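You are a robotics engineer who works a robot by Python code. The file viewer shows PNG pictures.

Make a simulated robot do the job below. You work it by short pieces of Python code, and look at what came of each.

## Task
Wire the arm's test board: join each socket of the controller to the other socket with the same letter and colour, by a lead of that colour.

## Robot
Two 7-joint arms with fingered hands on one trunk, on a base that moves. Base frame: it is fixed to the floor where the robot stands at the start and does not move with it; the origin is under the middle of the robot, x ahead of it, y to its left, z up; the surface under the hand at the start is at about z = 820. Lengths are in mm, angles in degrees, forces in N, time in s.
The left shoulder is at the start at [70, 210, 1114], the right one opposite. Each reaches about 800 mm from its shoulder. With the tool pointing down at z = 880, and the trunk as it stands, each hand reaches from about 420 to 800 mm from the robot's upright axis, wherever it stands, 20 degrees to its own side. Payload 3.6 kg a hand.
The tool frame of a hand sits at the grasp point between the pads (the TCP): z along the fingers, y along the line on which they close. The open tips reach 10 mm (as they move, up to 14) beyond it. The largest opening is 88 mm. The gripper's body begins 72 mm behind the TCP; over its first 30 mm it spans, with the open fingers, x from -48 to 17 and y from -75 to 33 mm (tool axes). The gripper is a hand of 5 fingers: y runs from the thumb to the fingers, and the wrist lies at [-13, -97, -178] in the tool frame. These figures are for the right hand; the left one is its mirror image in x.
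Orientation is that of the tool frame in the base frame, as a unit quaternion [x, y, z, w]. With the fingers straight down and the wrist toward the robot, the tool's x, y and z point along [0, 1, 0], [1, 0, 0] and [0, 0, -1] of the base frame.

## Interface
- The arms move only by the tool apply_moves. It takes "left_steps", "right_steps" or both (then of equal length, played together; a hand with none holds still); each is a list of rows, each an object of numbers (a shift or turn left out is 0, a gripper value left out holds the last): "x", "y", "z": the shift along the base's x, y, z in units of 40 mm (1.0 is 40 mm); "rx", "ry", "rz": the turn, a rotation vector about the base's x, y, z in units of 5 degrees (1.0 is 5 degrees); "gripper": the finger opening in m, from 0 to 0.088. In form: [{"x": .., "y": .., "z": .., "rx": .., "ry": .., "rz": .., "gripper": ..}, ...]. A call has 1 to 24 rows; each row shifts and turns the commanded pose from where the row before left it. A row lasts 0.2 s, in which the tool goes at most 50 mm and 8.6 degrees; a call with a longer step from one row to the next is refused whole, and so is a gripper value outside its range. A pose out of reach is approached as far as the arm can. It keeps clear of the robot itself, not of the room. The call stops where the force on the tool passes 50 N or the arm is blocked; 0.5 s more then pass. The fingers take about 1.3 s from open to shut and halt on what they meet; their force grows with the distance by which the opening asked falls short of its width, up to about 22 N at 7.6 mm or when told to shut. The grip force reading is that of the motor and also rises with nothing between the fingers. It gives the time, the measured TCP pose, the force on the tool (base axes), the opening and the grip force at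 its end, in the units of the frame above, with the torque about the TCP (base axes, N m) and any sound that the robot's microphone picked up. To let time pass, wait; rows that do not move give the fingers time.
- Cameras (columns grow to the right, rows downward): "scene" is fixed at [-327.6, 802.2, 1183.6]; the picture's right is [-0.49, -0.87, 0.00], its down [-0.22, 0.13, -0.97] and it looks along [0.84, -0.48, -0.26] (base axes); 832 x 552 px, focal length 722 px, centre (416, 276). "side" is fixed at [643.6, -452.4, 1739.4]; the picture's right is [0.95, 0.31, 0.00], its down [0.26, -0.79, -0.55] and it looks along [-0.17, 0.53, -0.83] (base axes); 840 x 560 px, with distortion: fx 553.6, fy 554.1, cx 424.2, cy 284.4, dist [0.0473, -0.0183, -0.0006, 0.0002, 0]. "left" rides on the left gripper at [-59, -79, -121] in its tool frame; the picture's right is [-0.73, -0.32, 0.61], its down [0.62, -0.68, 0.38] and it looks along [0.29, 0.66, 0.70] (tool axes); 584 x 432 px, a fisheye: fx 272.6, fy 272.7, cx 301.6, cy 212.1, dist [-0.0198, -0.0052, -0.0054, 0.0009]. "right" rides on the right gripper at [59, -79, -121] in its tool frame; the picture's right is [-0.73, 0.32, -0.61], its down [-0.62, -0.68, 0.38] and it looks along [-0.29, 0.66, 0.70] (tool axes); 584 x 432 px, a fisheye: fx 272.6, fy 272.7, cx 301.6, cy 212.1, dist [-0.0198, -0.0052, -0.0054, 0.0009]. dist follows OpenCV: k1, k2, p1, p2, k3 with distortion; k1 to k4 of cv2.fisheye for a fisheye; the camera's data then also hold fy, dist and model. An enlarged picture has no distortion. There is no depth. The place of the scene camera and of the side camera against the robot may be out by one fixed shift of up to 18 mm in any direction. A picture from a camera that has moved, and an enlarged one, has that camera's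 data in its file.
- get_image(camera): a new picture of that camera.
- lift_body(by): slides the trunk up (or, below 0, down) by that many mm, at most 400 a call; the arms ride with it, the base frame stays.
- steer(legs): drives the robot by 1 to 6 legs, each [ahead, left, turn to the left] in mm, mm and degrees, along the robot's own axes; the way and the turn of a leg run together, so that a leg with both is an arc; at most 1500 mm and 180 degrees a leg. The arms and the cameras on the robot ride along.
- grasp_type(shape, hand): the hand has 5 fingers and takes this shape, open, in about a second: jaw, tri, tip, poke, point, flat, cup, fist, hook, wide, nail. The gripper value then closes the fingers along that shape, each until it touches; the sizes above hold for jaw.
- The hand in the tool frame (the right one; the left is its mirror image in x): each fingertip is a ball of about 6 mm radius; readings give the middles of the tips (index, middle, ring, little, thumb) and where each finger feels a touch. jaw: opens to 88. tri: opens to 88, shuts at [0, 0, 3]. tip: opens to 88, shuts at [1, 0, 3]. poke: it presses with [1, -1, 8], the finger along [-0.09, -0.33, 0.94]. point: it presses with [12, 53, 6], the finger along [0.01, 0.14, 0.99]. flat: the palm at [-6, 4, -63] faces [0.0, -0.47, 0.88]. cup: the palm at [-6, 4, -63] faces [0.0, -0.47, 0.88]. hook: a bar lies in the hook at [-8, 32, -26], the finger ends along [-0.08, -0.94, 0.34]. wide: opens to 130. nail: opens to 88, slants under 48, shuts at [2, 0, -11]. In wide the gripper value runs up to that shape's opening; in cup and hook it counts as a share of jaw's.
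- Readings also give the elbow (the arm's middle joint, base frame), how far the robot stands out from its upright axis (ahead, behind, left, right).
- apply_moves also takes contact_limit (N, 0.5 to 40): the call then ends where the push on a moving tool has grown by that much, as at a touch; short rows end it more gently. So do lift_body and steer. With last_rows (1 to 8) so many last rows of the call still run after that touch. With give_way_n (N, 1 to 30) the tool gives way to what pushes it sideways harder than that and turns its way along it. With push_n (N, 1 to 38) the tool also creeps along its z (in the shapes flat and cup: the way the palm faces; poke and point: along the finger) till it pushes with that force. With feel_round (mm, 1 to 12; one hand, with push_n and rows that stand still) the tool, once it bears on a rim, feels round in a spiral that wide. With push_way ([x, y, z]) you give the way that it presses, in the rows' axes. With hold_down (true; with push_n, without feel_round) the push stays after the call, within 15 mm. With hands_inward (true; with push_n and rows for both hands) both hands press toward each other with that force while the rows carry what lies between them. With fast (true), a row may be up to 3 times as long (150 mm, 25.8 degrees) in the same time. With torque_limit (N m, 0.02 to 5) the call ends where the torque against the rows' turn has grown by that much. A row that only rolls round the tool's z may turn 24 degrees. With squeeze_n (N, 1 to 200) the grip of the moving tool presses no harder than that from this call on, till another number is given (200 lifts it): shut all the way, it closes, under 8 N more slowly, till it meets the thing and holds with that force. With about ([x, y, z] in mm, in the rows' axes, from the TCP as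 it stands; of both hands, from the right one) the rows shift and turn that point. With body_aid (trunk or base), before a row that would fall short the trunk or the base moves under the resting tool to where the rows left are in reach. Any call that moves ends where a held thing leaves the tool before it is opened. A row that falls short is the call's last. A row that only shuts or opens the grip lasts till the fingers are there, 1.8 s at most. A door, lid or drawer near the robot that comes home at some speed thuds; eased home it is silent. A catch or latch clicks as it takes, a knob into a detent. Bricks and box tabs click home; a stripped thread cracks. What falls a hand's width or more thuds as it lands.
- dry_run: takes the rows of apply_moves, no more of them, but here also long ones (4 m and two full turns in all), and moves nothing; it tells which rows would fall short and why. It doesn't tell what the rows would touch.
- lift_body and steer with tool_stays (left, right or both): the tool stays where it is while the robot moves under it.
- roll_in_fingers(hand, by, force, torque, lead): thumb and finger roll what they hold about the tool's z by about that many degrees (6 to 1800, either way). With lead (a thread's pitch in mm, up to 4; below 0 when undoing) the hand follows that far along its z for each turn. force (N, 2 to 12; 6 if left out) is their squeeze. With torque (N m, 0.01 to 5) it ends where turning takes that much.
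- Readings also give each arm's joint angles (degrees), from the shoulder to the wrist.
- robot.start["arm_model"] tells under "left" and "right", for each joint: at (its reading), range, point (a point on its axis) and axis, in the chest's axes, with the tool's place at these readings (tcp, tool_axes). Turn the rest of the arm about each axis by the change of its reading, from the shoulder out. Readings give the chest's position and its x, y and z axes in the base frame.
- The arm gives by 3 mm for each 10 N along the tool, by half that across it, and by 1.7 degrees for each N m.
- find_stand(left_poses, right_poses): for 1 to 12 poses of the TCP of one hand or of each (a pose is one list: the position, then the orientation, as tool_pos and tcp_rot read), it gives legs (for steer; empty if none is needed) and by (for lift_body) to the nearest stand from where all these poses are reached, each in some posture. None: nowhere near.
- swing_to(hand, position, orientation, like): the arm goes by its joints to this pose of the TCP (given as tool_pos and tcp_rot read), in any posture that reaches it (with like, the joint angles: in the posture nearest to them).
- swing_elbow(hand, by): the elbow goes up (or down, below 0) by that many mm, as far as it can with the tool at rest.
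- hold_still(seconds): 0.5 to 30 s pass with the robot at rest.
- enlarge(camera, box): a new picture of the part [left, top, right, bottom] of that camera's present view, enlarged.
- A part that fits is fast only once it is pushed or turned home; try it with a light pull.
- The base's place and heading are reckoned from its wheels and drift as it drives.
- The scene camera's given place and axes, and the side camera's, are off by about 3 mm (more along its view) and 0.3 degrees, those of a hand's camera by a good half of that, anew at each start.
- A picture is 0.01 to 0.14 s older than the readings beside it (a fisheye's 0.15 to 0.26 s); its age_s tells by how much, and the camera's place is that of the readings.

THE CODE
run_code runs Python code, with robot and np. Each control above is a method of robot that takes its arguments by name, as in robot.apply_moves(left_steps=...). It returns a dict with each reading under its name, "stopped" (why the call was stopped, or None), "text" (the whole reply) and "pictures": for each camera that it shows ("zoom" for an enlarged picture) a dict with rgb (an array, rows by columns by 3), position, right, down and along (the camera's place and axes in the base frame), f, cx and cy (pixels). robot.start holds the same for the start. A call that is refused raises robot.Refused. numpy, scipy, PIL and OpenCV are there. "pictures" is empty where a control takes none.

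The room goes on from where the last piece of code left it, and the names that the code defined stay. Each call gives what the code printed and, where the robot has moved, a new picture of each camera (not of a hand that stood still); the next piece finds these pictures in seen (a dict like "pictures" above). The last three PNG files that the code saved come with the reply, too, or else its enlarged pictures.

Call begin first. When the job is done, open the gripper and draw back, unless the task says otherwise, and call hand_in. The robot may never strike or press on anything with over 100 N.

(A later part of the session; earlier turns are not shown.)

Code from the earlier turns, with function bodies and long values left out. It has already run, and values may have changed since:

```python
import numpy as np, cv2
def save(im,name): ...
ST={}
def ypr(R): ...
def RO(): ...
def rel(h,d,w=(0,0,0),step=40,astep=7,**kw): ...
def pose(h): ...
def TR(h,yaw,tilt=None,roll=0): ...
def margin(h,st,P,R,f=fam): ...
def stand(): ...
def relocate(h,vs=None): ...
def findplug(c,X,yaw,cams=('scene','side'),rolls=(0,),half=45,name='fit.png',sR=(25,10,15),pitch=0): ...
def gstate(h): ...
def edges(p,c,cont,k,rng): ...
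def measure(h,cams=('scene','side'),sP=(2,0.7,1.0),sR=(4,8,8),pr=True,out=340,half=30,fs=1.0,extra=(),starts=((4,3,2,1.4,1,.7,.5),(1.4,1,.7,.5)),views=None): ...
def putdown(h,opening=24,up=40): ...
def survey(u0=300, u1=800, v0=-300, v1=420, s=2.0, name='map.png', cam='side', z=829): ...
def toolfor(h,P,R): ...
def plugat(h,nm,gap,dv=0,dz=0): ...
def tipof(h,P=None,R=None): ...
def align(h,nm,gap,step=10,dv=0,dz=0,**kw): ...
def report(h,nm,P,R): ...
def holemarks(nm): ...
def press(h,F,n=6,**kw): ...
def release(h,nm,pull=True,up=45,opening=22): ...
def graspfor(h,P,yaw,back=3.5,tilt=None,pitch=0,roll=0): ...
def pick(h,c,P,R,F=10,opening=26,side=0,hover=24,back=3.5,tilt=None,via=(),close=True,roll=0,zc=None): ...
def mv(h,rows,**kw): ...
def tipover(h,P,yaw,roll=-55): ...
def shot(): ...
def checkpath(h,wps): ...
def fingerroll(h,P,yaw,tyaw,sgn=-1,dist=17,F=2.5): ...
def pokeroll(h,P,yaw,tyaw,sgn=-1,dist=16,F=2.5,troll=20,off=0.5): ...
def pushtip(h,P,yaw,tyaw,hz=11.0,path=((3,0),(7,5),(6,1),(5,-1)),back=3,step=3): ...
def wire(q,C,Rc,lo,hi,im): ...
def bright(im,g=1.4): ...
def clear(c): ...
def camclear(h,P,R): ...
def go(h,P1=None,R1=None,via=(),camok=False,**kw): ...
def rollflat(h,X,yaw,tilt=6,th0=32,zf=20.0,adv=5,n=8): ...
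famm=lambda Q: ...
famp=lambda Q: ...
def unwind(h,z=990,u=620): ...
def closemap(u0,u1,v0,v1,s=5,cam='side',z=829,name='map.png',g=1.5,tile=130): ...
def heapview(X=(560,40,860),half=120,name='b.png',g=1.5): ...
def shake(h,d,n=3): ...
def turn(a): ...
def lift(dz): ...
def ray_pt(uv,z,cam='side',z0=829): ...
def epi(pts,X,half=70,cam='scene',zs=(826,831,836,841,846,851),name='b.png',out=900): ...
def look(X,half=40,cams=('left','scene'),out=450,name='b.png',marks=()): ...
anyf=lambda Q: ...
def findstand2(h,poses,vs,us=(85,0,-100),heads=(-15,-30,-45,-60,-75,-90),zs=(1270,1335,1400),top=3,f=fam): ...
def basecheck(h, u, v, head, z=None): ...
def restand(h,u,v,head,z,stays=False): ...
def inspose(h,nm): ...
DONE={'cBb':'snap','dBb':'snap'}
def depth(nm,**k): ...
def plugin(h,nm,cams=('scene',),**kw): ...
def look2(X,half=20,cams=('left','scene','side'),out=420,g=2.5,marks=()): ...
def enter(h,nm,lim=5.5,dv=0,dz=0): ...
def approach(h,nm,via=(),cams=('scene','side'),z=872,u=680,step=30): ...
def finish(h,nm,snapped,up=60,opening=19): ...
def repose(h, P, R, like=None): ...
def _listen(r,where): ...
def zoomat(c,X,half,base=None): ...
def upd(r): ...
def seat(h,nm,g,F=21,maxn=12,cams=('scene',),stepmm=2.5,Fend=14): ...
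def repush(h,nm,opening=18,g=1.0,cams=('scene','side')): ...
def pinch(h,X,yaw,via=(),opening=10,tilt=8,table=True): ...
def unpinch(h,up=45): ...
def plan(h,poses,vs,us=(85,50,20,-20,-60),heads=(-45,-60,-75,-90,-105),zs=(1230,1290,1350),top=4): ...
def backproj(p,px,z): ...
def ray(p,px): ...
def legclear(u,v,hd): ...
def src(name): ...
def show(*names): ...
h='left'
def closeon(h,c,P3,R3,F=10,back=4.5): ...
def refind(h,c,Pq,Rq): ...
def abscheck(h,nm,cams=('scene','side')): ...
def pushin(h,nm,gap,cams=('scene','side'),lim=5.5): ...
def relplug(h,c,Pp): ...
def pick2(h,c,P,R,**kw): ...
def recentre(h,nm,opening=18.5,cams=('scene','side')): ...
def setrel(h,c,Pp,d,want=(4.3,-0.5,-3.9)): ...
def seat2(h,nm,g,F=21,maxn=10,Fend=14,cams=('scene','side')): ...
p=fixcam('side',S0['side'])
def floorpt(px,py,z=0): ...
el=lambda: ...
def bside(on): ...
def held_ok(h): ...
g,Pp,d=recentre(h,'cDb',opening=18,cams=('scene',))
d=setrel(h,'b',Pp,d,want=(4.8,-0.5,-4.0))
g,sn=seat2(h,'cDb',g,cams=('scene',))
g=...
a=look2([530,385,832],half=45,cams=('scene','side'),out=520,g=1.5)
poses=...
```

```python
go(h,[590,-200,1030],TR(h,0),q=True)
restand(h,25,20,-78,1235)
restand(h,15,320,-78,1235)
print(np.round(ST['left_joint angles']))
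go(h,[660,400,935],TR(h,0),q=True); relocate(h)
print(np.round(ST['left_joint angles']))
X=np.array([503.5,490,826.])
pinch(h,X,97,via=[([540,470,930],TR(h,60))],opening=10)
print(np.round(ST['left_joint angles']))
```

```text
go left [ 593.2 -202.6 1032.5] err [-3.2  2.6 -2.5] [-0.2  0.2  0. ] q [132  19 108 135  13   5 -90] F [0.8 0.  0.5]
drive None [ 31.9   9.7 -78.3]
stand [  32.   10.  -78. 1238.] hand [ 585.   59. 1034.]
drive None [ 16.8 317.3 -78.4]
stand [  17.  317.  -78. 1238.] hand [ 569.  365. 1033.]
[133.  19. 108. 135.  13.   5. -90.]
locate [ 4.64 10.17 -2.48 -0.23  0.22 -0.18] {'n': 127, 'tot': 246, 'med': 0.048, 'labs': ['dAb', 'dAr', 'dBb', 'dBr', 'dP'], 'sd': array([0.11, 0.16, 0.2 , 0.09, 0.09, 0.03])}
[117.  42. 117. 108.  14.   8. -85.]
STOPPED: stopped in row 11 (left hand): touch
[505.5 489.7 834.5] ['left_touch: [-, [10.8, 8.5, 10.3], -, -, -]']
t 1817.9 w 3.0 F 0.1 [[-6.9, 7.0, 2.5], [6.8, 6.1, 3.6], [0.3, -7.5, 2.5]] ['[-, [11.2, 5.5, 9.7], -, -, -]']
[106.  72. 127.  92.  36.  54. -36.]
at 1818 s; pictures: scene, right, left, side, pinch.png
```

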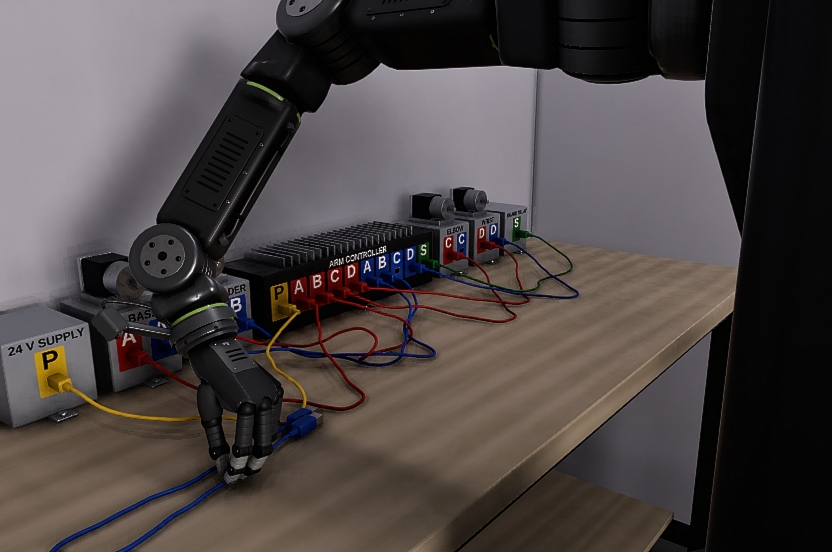

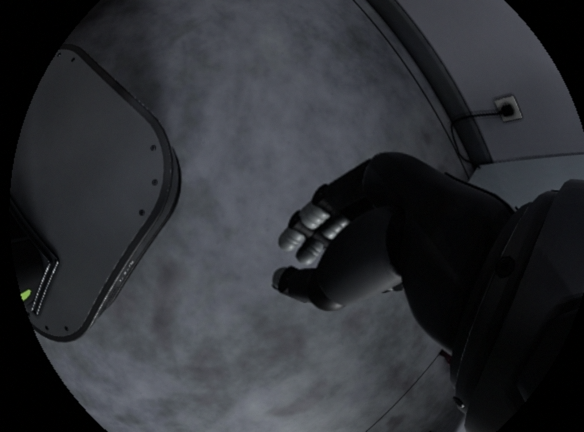

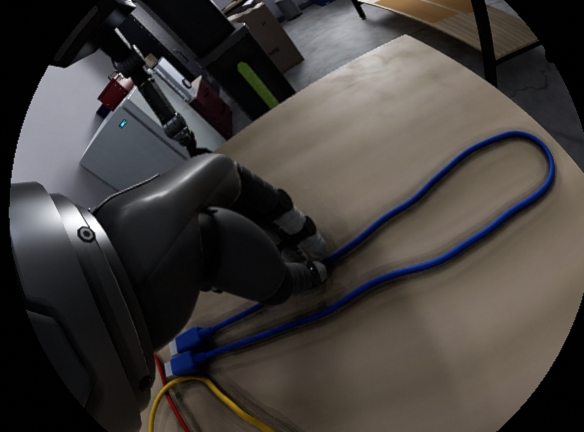

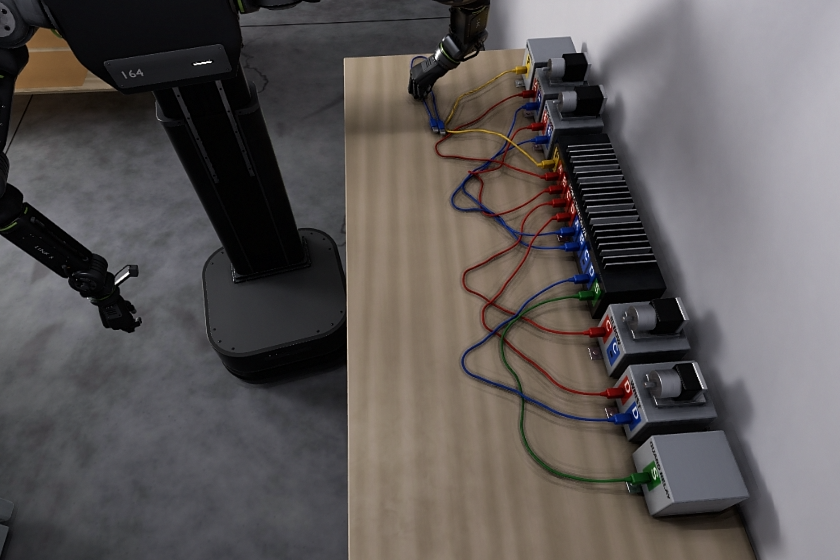

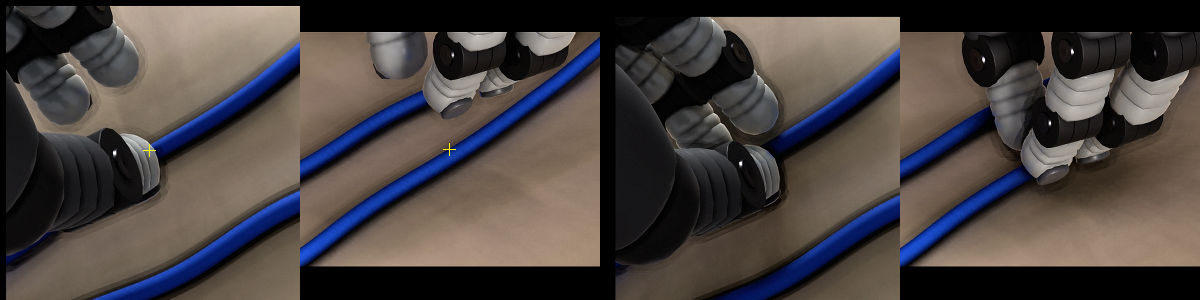

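```python
r=rel(h,[-60,0,0.3],step=6,contact_limit=4)
a=closemap(360,600,330,670,s=1.6,name=None) if False else None
r=rel(h,[-50,0,0],step=6,contact_limit=4)
print(pose(h)[0].round(1)); gstate(h)
m=closemap(330,620,300,680,s=2.2)
```

```text
STOPPED: stopped in row 8 (left hand): touch
[421.7 490.  835.1]
t 1822.6 w 3.0 F 0.0 [[-6.9, 7.0, 2.5], [6.7, 7.6, 3.8], [0.3, -7.9, 1.1]] []
at 1823 s; pictures: scene, left, side, map.png
```

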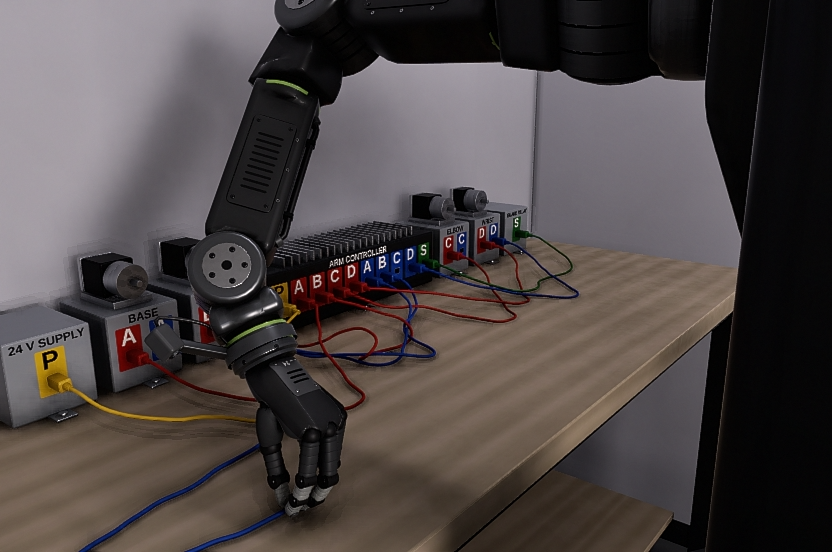

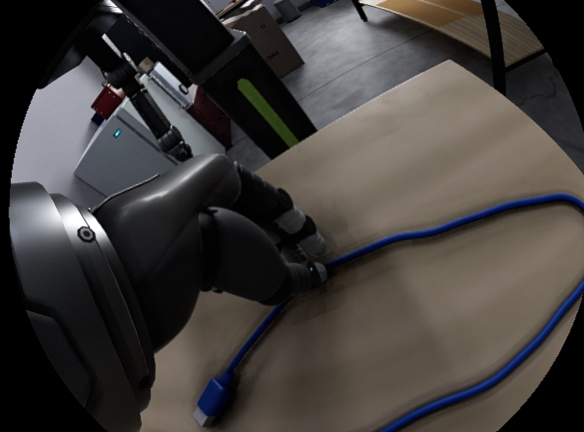

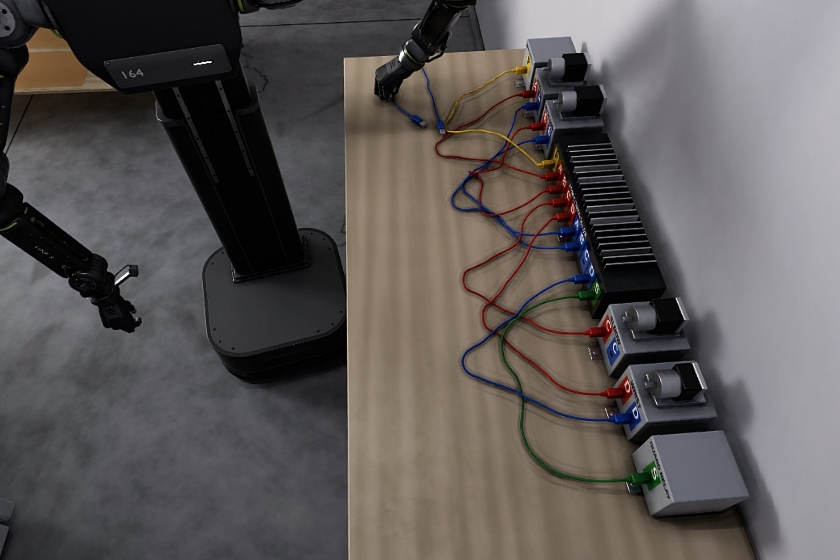

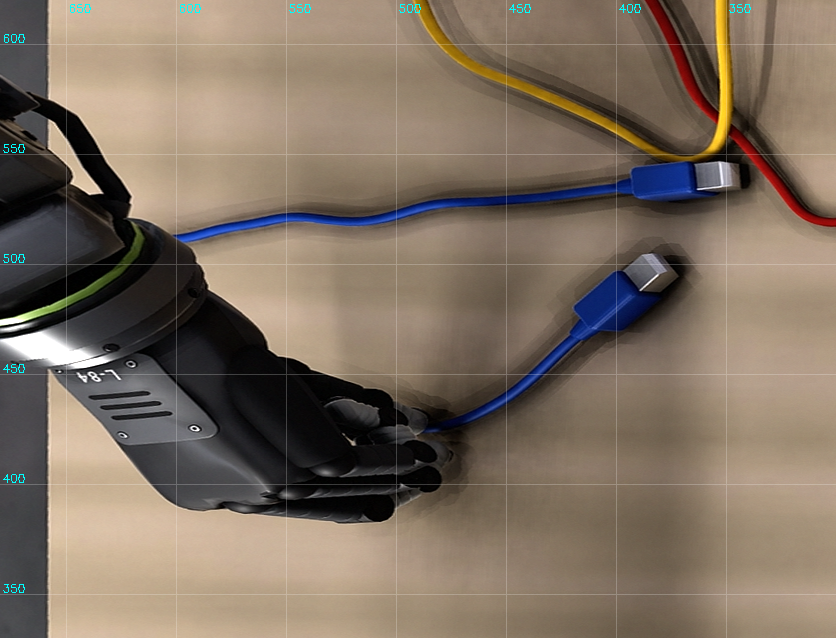

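```python
r=rel(h,[-55,-10,0.8],step=6,contact_limit=4)
print(pose(h)[0].round(1))
unpinch(h,up=50)
m=closemap(330,620,300,680,s=2.2)
```

```text
[366.1 480.4 835.5]
at 1828 s; pictures: scene, left, side, map.png
```

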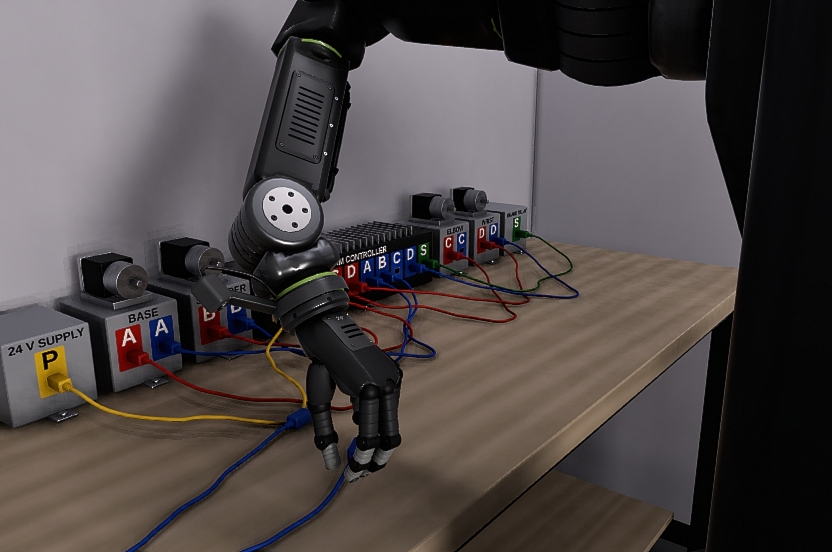

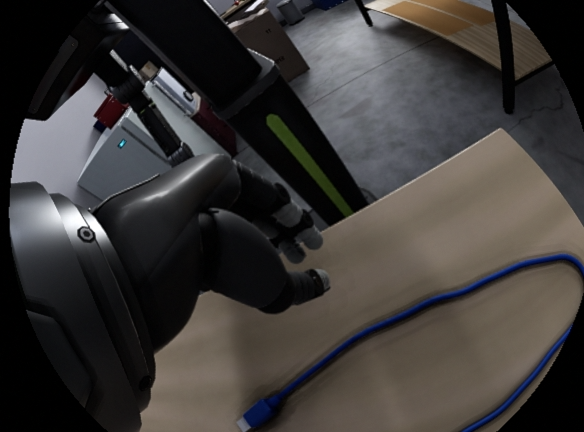

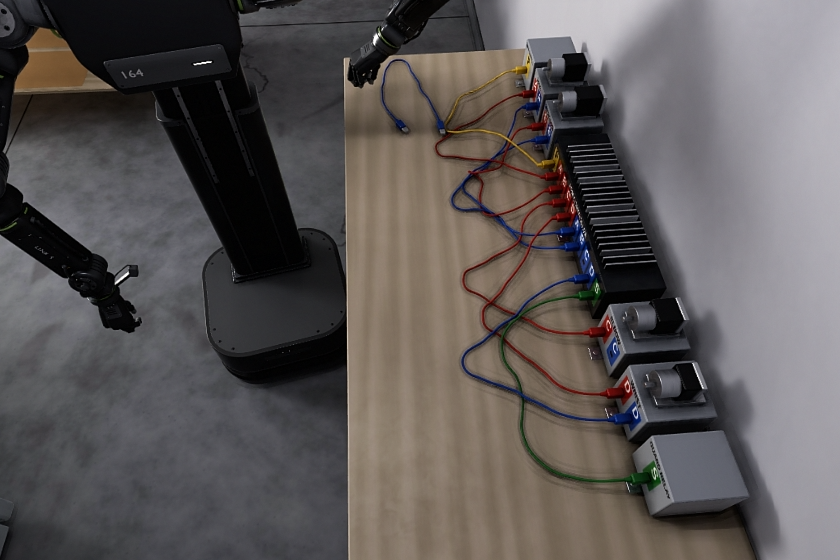

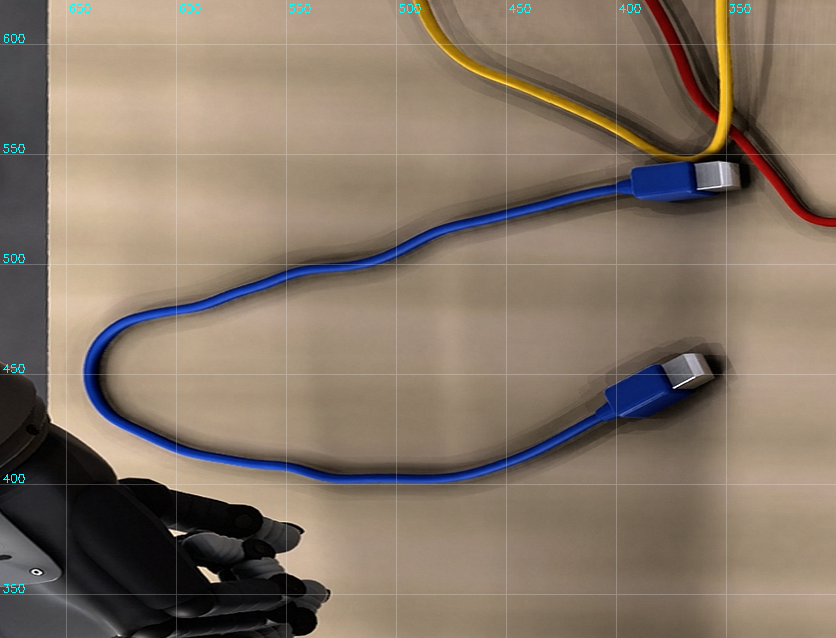

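```python
import inspect
h='left'
print(pose(h)); print(stand()); print(gstate(h))
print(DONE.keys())
import os; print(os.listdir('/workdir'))
for n in ['pinch','unpinch','pick2','refind','graspfor','plan','findplug','restand','TR']:
    try:
        show(n)
    except Exception as e: print(n,e)
```

```text
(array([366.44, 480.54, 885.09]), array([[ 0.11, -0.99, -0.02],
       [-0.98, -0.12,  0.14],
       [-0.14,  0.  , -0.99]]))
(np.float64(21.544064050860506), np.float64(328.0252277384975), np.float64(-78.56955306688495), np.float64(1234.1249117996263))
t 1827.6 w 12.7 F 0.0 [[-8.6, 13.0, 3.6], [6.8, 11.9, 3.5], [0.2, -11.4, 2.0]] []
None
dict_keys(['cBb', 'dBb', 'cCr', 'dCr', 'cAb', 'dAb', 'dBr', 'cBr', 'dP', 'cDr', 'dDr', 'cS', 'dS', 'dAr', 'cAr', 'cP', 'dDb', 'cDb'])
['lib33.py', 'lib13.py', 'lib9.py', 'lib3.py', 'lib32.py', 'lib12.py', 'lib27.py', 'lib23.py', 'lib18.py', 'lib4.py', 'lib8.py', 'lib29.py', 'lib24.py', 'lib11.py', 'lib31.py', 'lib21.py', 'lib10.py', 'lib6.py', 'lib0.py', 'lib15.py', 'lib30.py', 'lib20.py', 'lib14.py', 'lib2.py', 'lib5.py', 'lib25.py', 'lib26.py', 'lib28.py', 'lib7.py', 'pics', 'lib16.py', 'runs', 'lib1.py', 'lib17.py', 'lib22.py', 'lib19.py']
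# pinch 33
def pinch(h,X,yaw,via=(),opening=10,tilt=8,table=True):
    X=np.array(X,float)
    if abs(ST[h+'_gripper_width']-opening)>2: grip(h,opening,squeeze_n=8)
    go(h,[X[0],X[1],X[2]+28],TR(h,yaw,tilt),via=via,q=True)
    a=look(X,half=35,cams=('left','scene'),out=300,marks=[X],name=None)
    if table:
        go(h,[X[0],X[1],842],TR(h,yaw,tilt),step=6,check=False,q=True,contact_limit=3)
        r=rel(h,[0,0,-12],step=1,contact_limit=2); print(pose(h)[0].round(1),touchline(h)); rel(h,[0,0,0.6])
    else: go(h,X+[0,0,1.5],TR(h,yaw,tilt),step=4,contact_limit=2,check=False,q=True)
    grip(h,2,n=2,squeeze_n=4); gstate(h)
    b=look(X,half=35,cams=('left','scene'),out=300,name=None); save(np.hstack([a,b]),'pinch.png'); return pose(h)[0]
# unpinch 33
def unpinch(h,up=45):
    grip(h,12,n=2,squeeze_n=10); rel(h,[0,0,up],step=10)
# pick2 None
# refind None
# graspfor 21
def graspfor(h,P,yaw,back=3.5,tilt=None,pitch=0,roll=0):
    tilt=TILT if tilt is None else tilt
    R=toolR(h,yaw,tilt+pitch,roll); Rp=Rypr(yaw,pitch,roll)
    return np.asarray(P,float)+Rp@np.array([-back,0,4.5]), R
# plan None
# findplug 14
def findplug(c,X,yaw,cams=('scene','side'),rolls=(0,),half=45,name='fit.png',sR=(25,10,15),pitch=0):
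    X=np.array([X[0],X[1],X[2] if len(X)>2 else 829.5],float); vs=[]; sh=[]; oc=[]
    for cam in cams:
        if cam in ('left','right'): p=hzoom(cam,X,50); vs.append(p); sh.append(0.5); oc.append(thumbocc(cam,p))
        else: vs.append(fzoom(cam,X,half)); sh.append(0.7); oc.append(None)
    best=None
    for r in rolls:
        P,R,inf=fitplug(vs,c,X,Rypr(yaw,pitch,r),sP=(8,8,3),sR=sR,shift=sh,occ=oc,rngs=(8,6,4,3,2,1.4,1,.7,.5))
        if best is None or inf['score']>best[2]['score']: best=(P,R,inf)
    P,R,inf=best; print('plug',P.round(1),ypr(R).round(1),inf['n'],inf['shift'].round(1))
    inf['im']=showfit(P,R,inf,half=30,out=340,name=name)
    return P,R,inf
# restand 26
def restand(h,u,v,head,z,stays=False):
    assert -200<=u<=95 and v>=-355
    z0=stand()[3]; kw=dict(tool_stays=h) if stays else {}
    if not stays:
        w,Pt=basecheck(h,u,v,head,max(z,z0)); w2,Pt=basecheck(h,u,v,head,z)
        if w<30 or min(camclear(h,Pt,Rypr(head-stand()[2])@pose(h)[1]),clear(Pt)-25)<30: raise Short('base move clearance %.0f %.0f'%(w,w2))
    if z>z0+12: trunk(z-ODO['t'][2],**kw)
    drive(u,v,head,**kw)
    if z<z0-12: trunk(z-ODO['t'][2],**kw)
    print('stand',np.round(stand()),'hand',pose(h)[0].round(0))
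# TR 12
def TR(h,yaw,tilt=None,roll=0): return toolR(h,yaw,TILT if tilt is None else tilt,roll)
at 1828 s; pictures: none, as the robot has not moved
```

```python
import glob,re
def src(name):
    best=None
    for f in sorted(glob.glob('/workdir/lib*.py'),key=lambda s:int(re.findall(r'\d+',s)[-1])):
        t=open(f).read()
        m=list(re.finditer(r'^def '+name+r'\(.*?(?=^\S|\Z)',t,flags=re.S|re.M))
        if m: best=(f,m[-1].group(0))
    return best
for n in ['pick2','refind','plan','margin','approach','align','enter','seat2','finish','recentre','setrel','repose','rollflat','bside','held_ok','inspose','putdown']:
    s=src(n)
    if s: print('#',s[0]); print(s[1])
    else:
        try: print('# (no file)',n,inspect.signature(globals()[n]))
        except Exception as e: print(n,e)
print(os.listdir('/workdir/runs')[:5],len(os.listdir('/workdir/runs')))
```

```text
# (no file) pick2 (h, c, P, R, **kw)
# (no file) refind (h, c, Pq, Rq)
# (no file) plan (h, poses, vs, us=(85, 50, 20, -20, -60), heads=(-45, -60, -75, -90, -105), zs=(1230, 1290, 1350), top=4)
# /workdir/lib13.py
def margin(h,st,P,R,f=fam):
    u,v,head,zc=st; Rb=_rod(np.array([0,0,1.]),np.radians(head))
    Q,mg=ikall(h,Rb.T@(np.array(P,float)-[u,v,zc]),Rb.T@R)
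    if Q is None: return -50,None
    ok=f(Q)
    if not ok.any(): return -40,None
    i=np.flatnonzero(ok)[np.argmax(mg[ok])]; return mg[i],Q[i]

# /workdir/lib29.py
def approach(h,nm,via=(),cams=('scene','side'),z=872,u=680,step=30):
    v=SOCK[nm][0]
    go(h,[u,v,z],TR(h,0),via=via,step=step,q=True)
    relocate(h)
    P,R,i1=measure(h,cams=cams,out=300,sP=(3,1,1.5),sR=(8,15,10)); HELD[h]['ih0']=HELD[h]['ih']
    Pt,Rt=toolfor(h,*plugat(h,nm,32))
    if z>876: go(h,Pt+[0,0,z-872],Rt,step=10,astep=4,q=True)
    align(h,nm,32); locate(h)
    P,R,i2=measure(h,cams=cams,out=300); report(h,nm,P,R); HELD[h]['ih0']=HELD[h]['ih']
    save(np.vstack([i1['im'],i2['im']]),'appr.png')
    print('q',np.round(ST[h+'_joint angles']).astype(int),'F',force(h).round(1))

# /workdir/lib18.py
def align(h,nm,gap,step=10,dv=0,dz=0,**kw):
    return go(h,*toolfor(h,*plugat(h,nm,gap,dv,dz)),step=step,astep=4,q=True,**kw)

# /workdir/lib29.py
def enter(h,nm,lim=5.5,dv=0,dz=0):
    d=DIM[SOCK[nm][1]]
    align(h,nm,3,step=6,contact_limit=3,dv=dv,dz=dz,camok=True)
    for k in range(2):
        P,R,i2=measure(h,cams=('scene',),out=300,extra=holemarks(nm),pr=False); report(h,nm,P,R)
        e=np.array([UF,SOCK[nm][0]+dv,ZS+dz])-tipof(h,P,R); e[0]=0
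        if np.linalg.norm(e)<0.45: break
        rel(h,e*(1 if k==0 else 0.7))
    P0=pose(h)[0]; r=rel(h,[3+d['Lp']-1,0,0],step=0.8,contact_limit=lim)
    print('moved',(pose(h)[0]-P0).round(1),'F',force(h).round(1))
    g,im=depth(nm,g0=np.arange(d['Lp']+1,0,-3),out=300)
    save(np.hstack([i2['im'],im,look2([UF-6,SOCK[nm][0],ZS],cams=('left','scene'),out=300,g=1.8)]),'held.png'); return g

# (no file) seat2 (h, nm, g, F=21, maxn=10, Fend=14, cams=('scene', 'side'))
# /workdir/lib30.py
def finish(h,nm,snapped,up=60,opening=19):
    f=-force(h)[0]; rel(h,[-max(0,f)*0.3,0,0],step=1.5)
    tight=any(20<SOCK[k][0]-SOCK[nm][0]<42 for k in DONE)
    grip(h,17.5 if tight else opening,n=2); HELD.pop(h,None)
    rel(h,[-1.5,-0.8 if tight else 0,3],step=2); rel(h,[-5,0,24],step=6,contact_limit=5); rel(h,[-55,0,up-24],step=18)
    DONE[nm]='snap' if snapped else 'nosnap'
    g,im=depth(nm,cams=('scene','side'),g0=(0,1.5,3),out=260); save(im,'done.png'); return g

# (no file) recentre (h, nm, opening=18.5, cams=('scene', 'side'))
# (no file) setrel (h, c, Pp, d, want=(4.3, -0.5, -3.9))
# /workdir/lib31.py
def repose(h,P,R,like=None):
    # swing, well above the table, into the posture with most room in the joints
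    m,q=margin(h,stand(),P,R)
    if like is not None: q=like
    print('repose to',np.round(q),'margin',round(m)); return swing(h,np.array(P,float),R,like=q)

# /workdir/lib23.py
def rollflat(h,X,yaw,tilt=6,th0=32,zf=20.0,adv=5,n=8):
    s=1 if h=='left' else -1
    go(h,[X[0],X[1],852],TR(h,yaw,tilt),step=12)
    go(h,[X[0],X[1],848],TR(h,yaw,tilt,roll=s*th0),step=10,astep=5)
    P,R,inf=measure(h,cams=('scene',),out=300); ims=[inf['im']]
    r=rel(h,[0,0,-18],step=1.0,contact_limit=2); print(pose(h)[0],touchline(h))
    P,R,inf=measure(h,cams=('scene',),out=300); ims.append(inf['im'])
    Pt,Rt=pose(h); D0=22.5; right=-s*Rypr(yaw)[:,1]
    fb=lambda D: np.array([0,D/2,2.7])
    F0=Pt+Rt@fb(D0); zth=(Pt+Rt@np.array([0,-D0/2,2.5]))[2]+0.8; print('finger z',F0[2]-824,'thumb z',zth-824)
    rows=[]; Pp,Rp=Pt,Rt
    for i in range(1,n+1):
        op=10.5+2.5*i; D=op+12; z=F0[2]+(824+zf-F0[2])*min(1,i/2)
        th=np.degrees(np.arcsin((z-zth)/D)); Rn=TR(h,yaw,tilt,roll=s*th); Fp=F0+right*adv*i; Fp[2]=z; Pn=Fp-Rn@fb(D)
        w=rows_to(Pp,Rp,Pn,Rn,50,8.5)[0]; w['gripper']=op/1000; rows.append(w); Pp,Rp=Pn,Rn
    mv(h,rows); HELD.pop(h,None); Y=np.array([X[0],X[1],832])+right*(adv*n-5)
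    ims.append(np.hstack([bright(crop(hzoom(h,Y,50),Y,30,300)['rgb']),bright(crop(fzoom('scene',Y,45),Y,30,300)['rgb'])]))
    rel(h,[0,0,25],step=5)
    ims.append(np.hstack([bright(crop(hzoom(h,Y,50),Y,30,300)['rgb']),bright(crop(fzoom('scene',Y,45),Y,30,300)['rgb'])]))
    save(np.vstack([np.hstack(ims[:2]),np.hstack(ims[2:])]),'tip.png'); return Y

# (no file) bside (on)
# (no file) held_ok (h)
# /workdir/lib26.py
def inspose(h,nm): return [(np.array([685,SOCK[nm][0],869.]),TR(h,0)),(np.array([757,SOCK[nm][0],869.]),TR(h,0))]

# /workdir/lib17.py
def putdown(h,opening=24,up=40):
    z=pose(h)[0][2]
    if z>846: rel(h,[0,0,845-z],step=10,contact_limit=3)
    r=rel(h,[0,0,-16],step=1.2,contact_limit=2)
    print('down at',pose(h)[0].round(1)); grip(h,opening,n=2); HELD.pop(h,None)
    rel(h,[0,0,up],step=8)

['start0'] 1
at 1828 s; pictures: none, as the robot has not moved
```

```python
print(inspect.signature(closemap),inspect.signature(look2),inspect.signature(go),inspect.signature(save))
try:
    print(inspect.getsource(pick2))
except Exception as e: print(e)
r=closemap(320,790,150,680,s=1.6)
print(type(r))
```

```text
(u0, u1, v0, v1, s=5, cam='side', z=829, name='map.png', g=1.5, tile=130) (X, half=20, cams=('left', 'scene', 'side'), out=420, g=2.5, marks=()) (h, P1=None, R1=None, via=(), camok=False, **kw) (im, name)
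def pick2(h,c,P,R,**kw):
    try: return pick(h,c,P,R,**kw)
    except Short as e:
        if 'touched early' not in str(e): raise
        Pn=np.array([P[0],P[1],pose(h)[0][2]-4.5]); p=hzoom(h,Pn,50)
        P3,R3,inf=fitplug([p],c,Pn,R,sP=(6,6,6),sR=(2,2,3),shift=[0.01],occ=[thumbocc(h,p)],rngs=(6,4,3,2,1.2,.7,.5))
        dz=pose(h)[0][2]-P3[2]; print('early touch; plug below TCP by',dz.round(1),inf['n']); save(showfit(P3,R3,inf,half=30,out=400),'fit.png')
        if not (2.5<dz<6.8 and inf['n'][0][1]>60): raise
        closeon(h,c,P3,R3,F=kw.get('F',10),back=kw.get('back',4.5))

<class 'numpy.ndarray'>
at 1828 s; pictures: map.png
```

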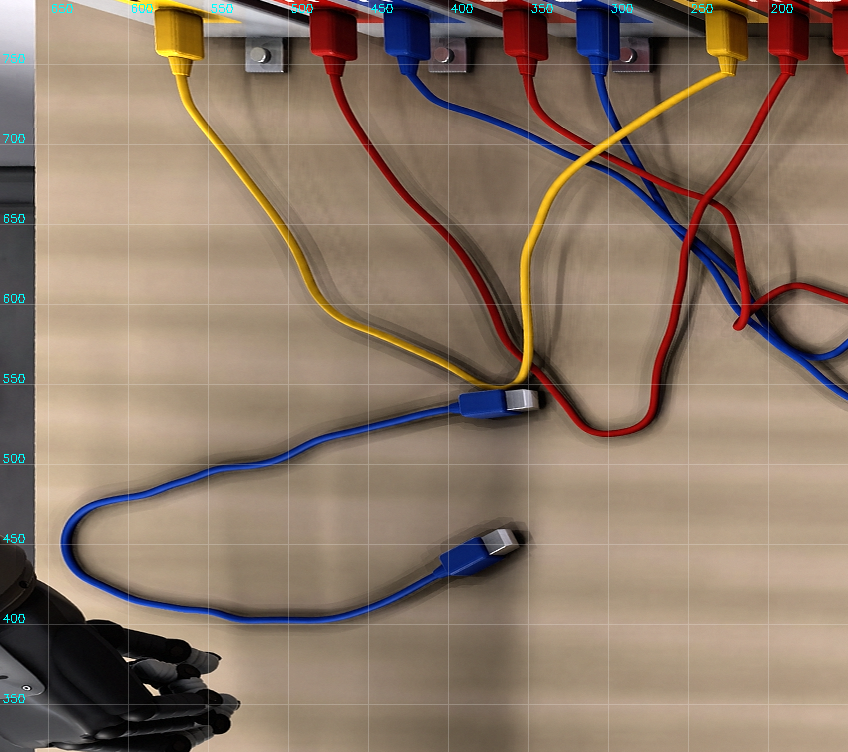

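```python
r=closemap(300,800,-520,660,s=1.1)
```

```text
at 1828 s; pictures: map.png
```

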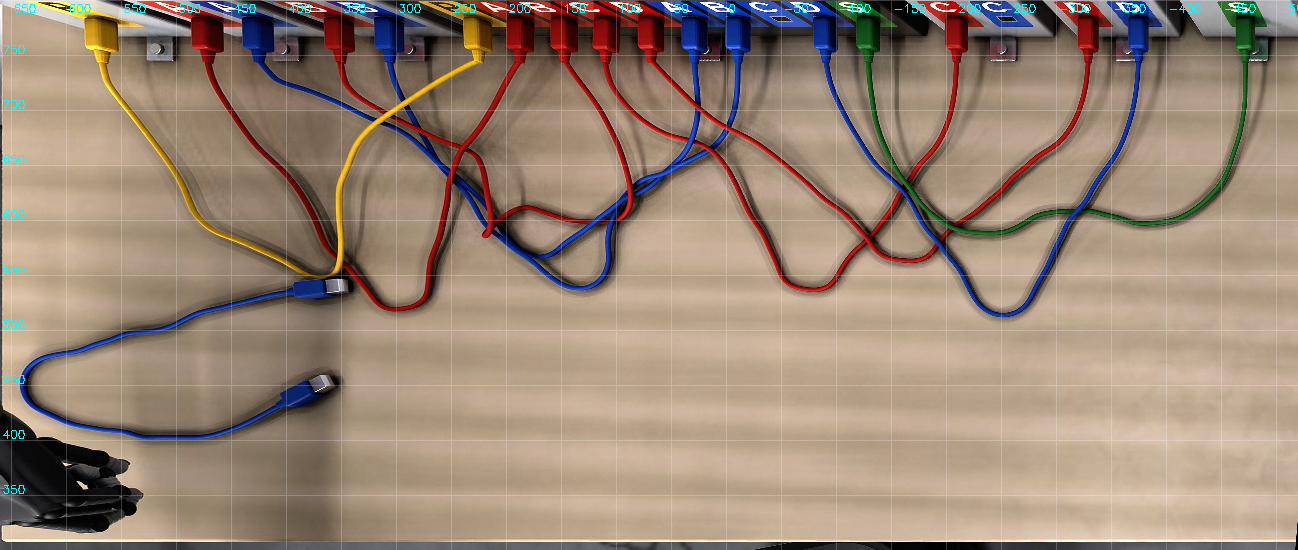

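```python
h='left'
for X in ([529,425,855],[529,425,830],[475,470,832]):
    print(X,margin(h,stand(),X,TR(h,100,8))[0])
p=pinch(h,[529,425,826.5],100,via=[[450,450,890]])
print(p)
```

```text
[529, 425, 855] 27.737587940668135
[529, 425, 830] 28.90438222606477
[475, 470, 832] 33.58640041352304
Traceback (most recent call last):
  File "code293", line 4, in <module>
    p=pinch(h,[529,425,826.5],100,via=[[450,450,890]])
ValueError: too many values to unpack (expected 2)
at 1828 s; pictures: scene, side
```

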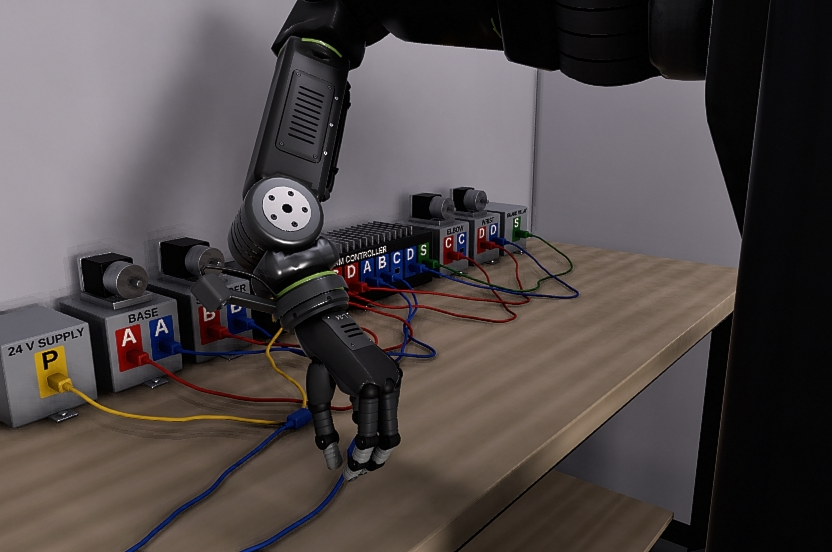

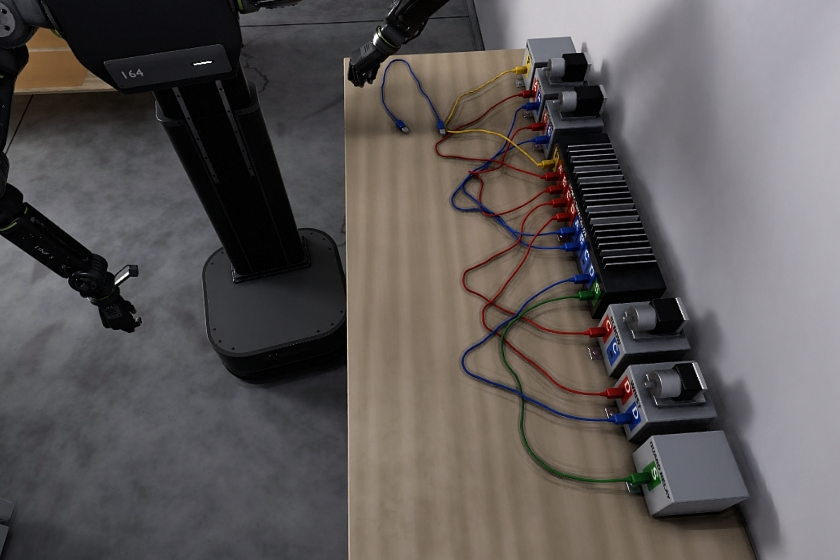

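```python
p=pinch(h,[529,425,826.5],100,via=[(np.array([500,435,885.]),TR(h,100,8))])
print(p)
```

```text
STOPPED: stopped in row 12 (left hand): touch
[529.3 425.3 833.4] []
t 1836.3 w 4.3 F 3.8 [[-6.6, 7.7, 2.9], [6.7, 7.7, 1.9], [0.1, -4.0, 1.0]] []
[529.31 425.34 833.72]
at 1836 s; pictures: scene, left, side, pinch.png
```

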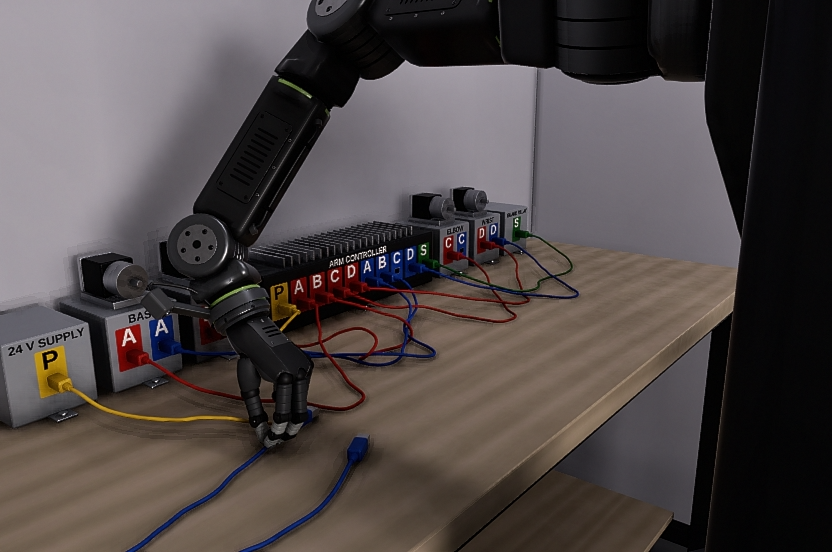

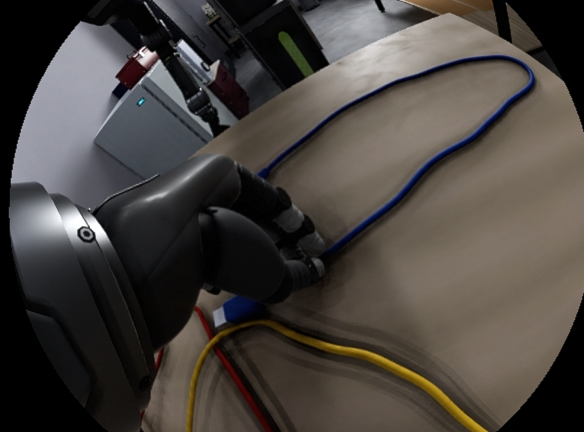

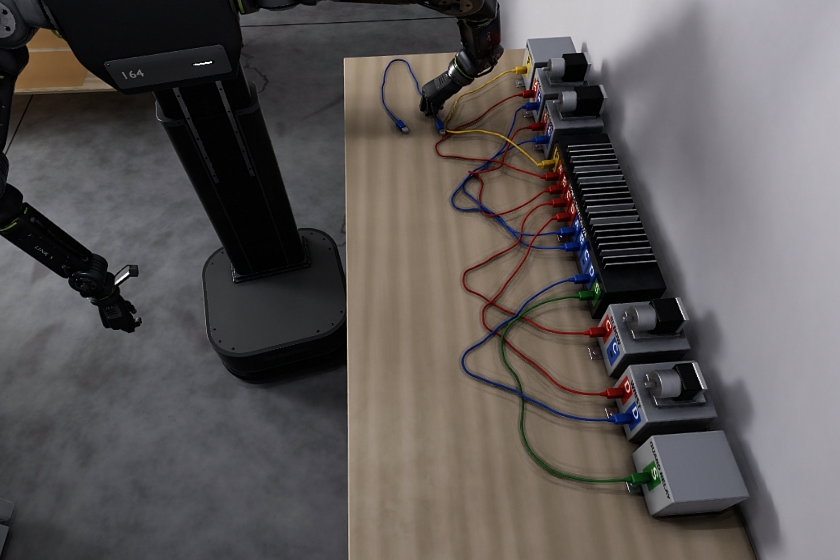

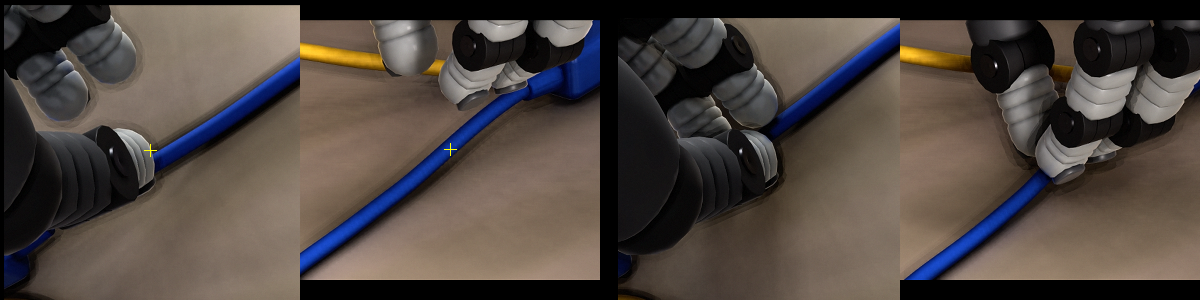

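```python
go(h,[472,445,835],TR(h,112,8),step=6,astep=2,q=True,check=False,contact_limit=4)
gstate(h)
unpinch(h,up=55)
go(h,[420,520,900],TR(h,97,8),step=20,q=True)
r=closemap(320,620,250,680,s=2.0)
```

```text
t 1839.3 w 3.7 F 3.8 [[-7.0, 6.0, 2.5], [6.9, 5.4, 1.6], [0.1, -4.0, 1.0]] []
at 1844 s; pictures: scene, left, side, map.png
```

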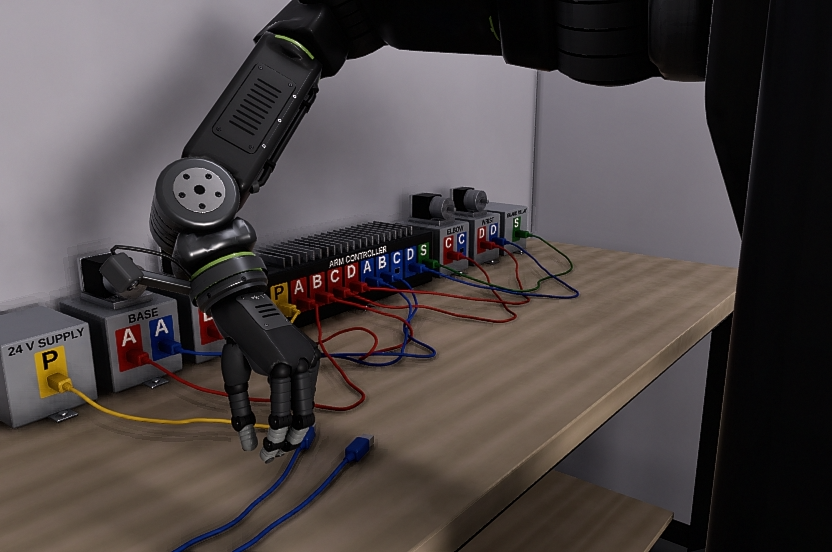

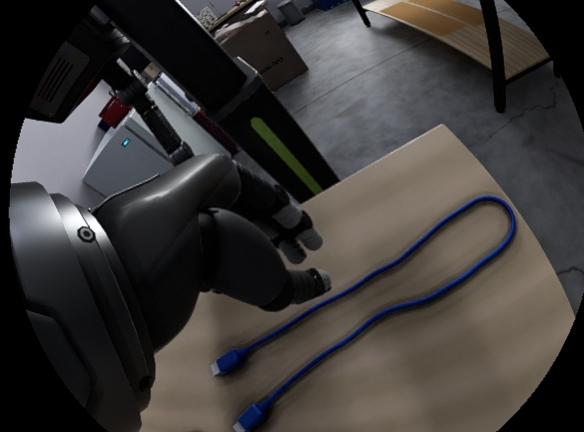

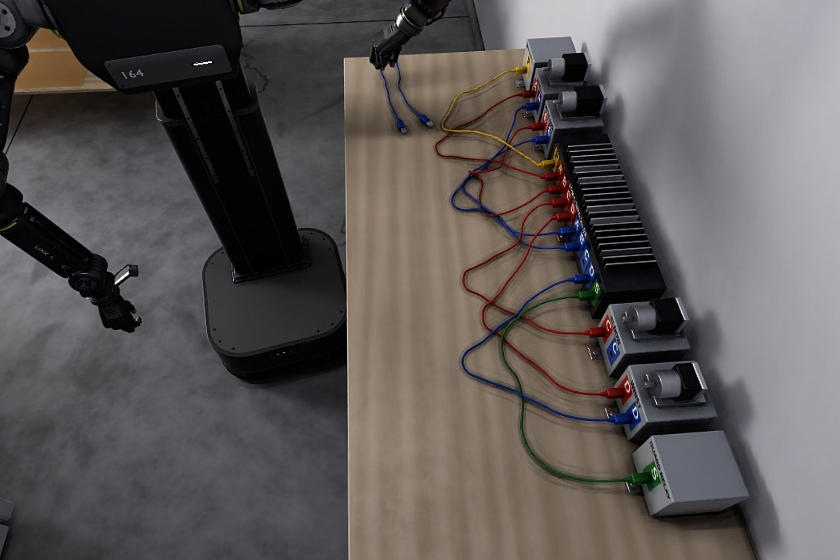

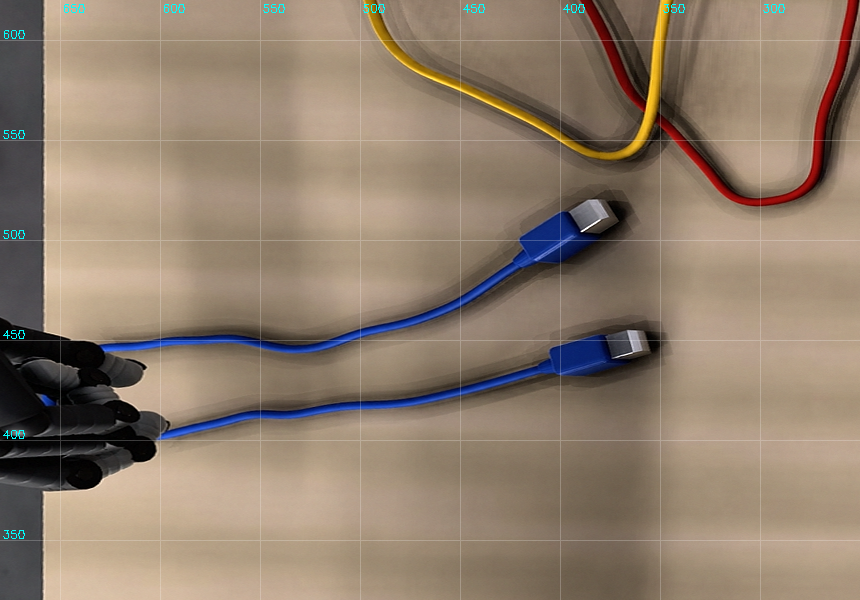

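```python
Pa,Ra,ia=findplug('b',[503,407],-58,rolls=(0,),cams=('scene','side'),sR=(15,4,4),name=None)
Pb,Rb_,ib=findplug('b',[443,391],-78,rolls=(0,),cams=('scene','side'),sR=(15,4,4),name=None)
save(np.vstack([ia['im'],ib['im']]),'fit.png')
for P_,R_ in ((Pa,Ra),(Pb,Rb_)):
    G,RG=graspfor(h,P_,ypr(R_)[0],back=4.5)
    print(plan(h,[(G,RG),(G+[0,0,50],RG)],vs=(590,540,480,420),us=(20,-40,-100,-165),heads=(-75,-90,-105,-120),zs=(1232,1290),top=5))
print(np.round(ST[h+'_joint angles']))
```

```text
plug [501.2 399.2 829.1] [-57.7   0.1  -0. ] [(0, 39, 9, 113), (1, 128, 59, 134)] [-0.1 -0.1 -0.1 -0. ]
plug [442.2 384.5 829.1] [-74.2   0.   -0.2] [(0, 103, 37, 118), (1, 117, 50, 130)] [-0.  0.  0. -0.]
[(37.1, -165, 480, -105, 1232), (33.8, -165, 590, -90, 1232), (33.1, -100, 590, -120, 1232), (32.9, -165, 540, -105, 1232), (32.2, -165, 590, -90, 1290)]
(-165, 480, -105, 1232)
[(27.8, -165, 590, -105, 1232), (27.4, -165, 480, -105, 1232), (26.6, -165, 540, -105, 1232), (25.9, -165, 590, -90, 1232), (25.8, -165, 590, -90, 1290)]
(-165, 590, -105, 1232)
[113.  66. 108. 114.  49.  51. -62.]
at 1844 s; pictures: fit.png
```

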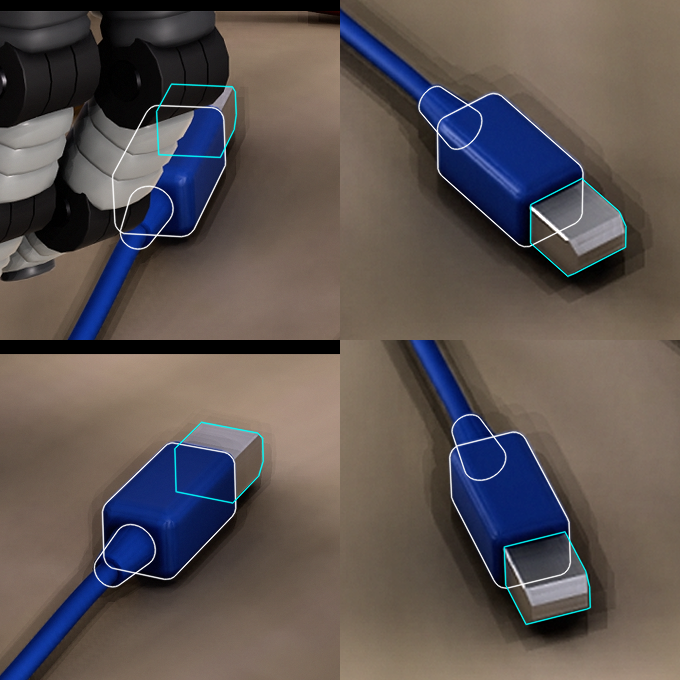

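```python
go(h,[440,470,960],TR(h,80,12),step=30,q=True)
restand(h,-165,480,-105,1232)
print(np.round(ST[h+'_joint angles']))
for X,y in (([380,440,960],40),([450,420,950],0),([500,400,930],-30),([500,402,880],-58)):
    m,q=margin(h,stand(),X,TR(h,y)); print(X,y,round(m),np.round(q))
```

```text
drive None [-164.5  479.4 -104.5]
stand [-164.  479. -104. 1234.] hand [271. 421. 961.]
[114.  44. 106. 127.  46.  45. -65.]
[380, 440, 960] 40 36 [133.  55.  95. 108.  18.  40. -53.]
[450, 420, 950] 0 36 [130.  55.  99. 108.  14.  16. -80.]
[500, 400, 930] -30 39 [128.  60. 101. 105. -51.  -8. -37.]
[500, 402, 880] -58 40 [125.  71. 104. 104. -25. -33. -87.]
at 1848 s; pictures: scene, right, left, side
```

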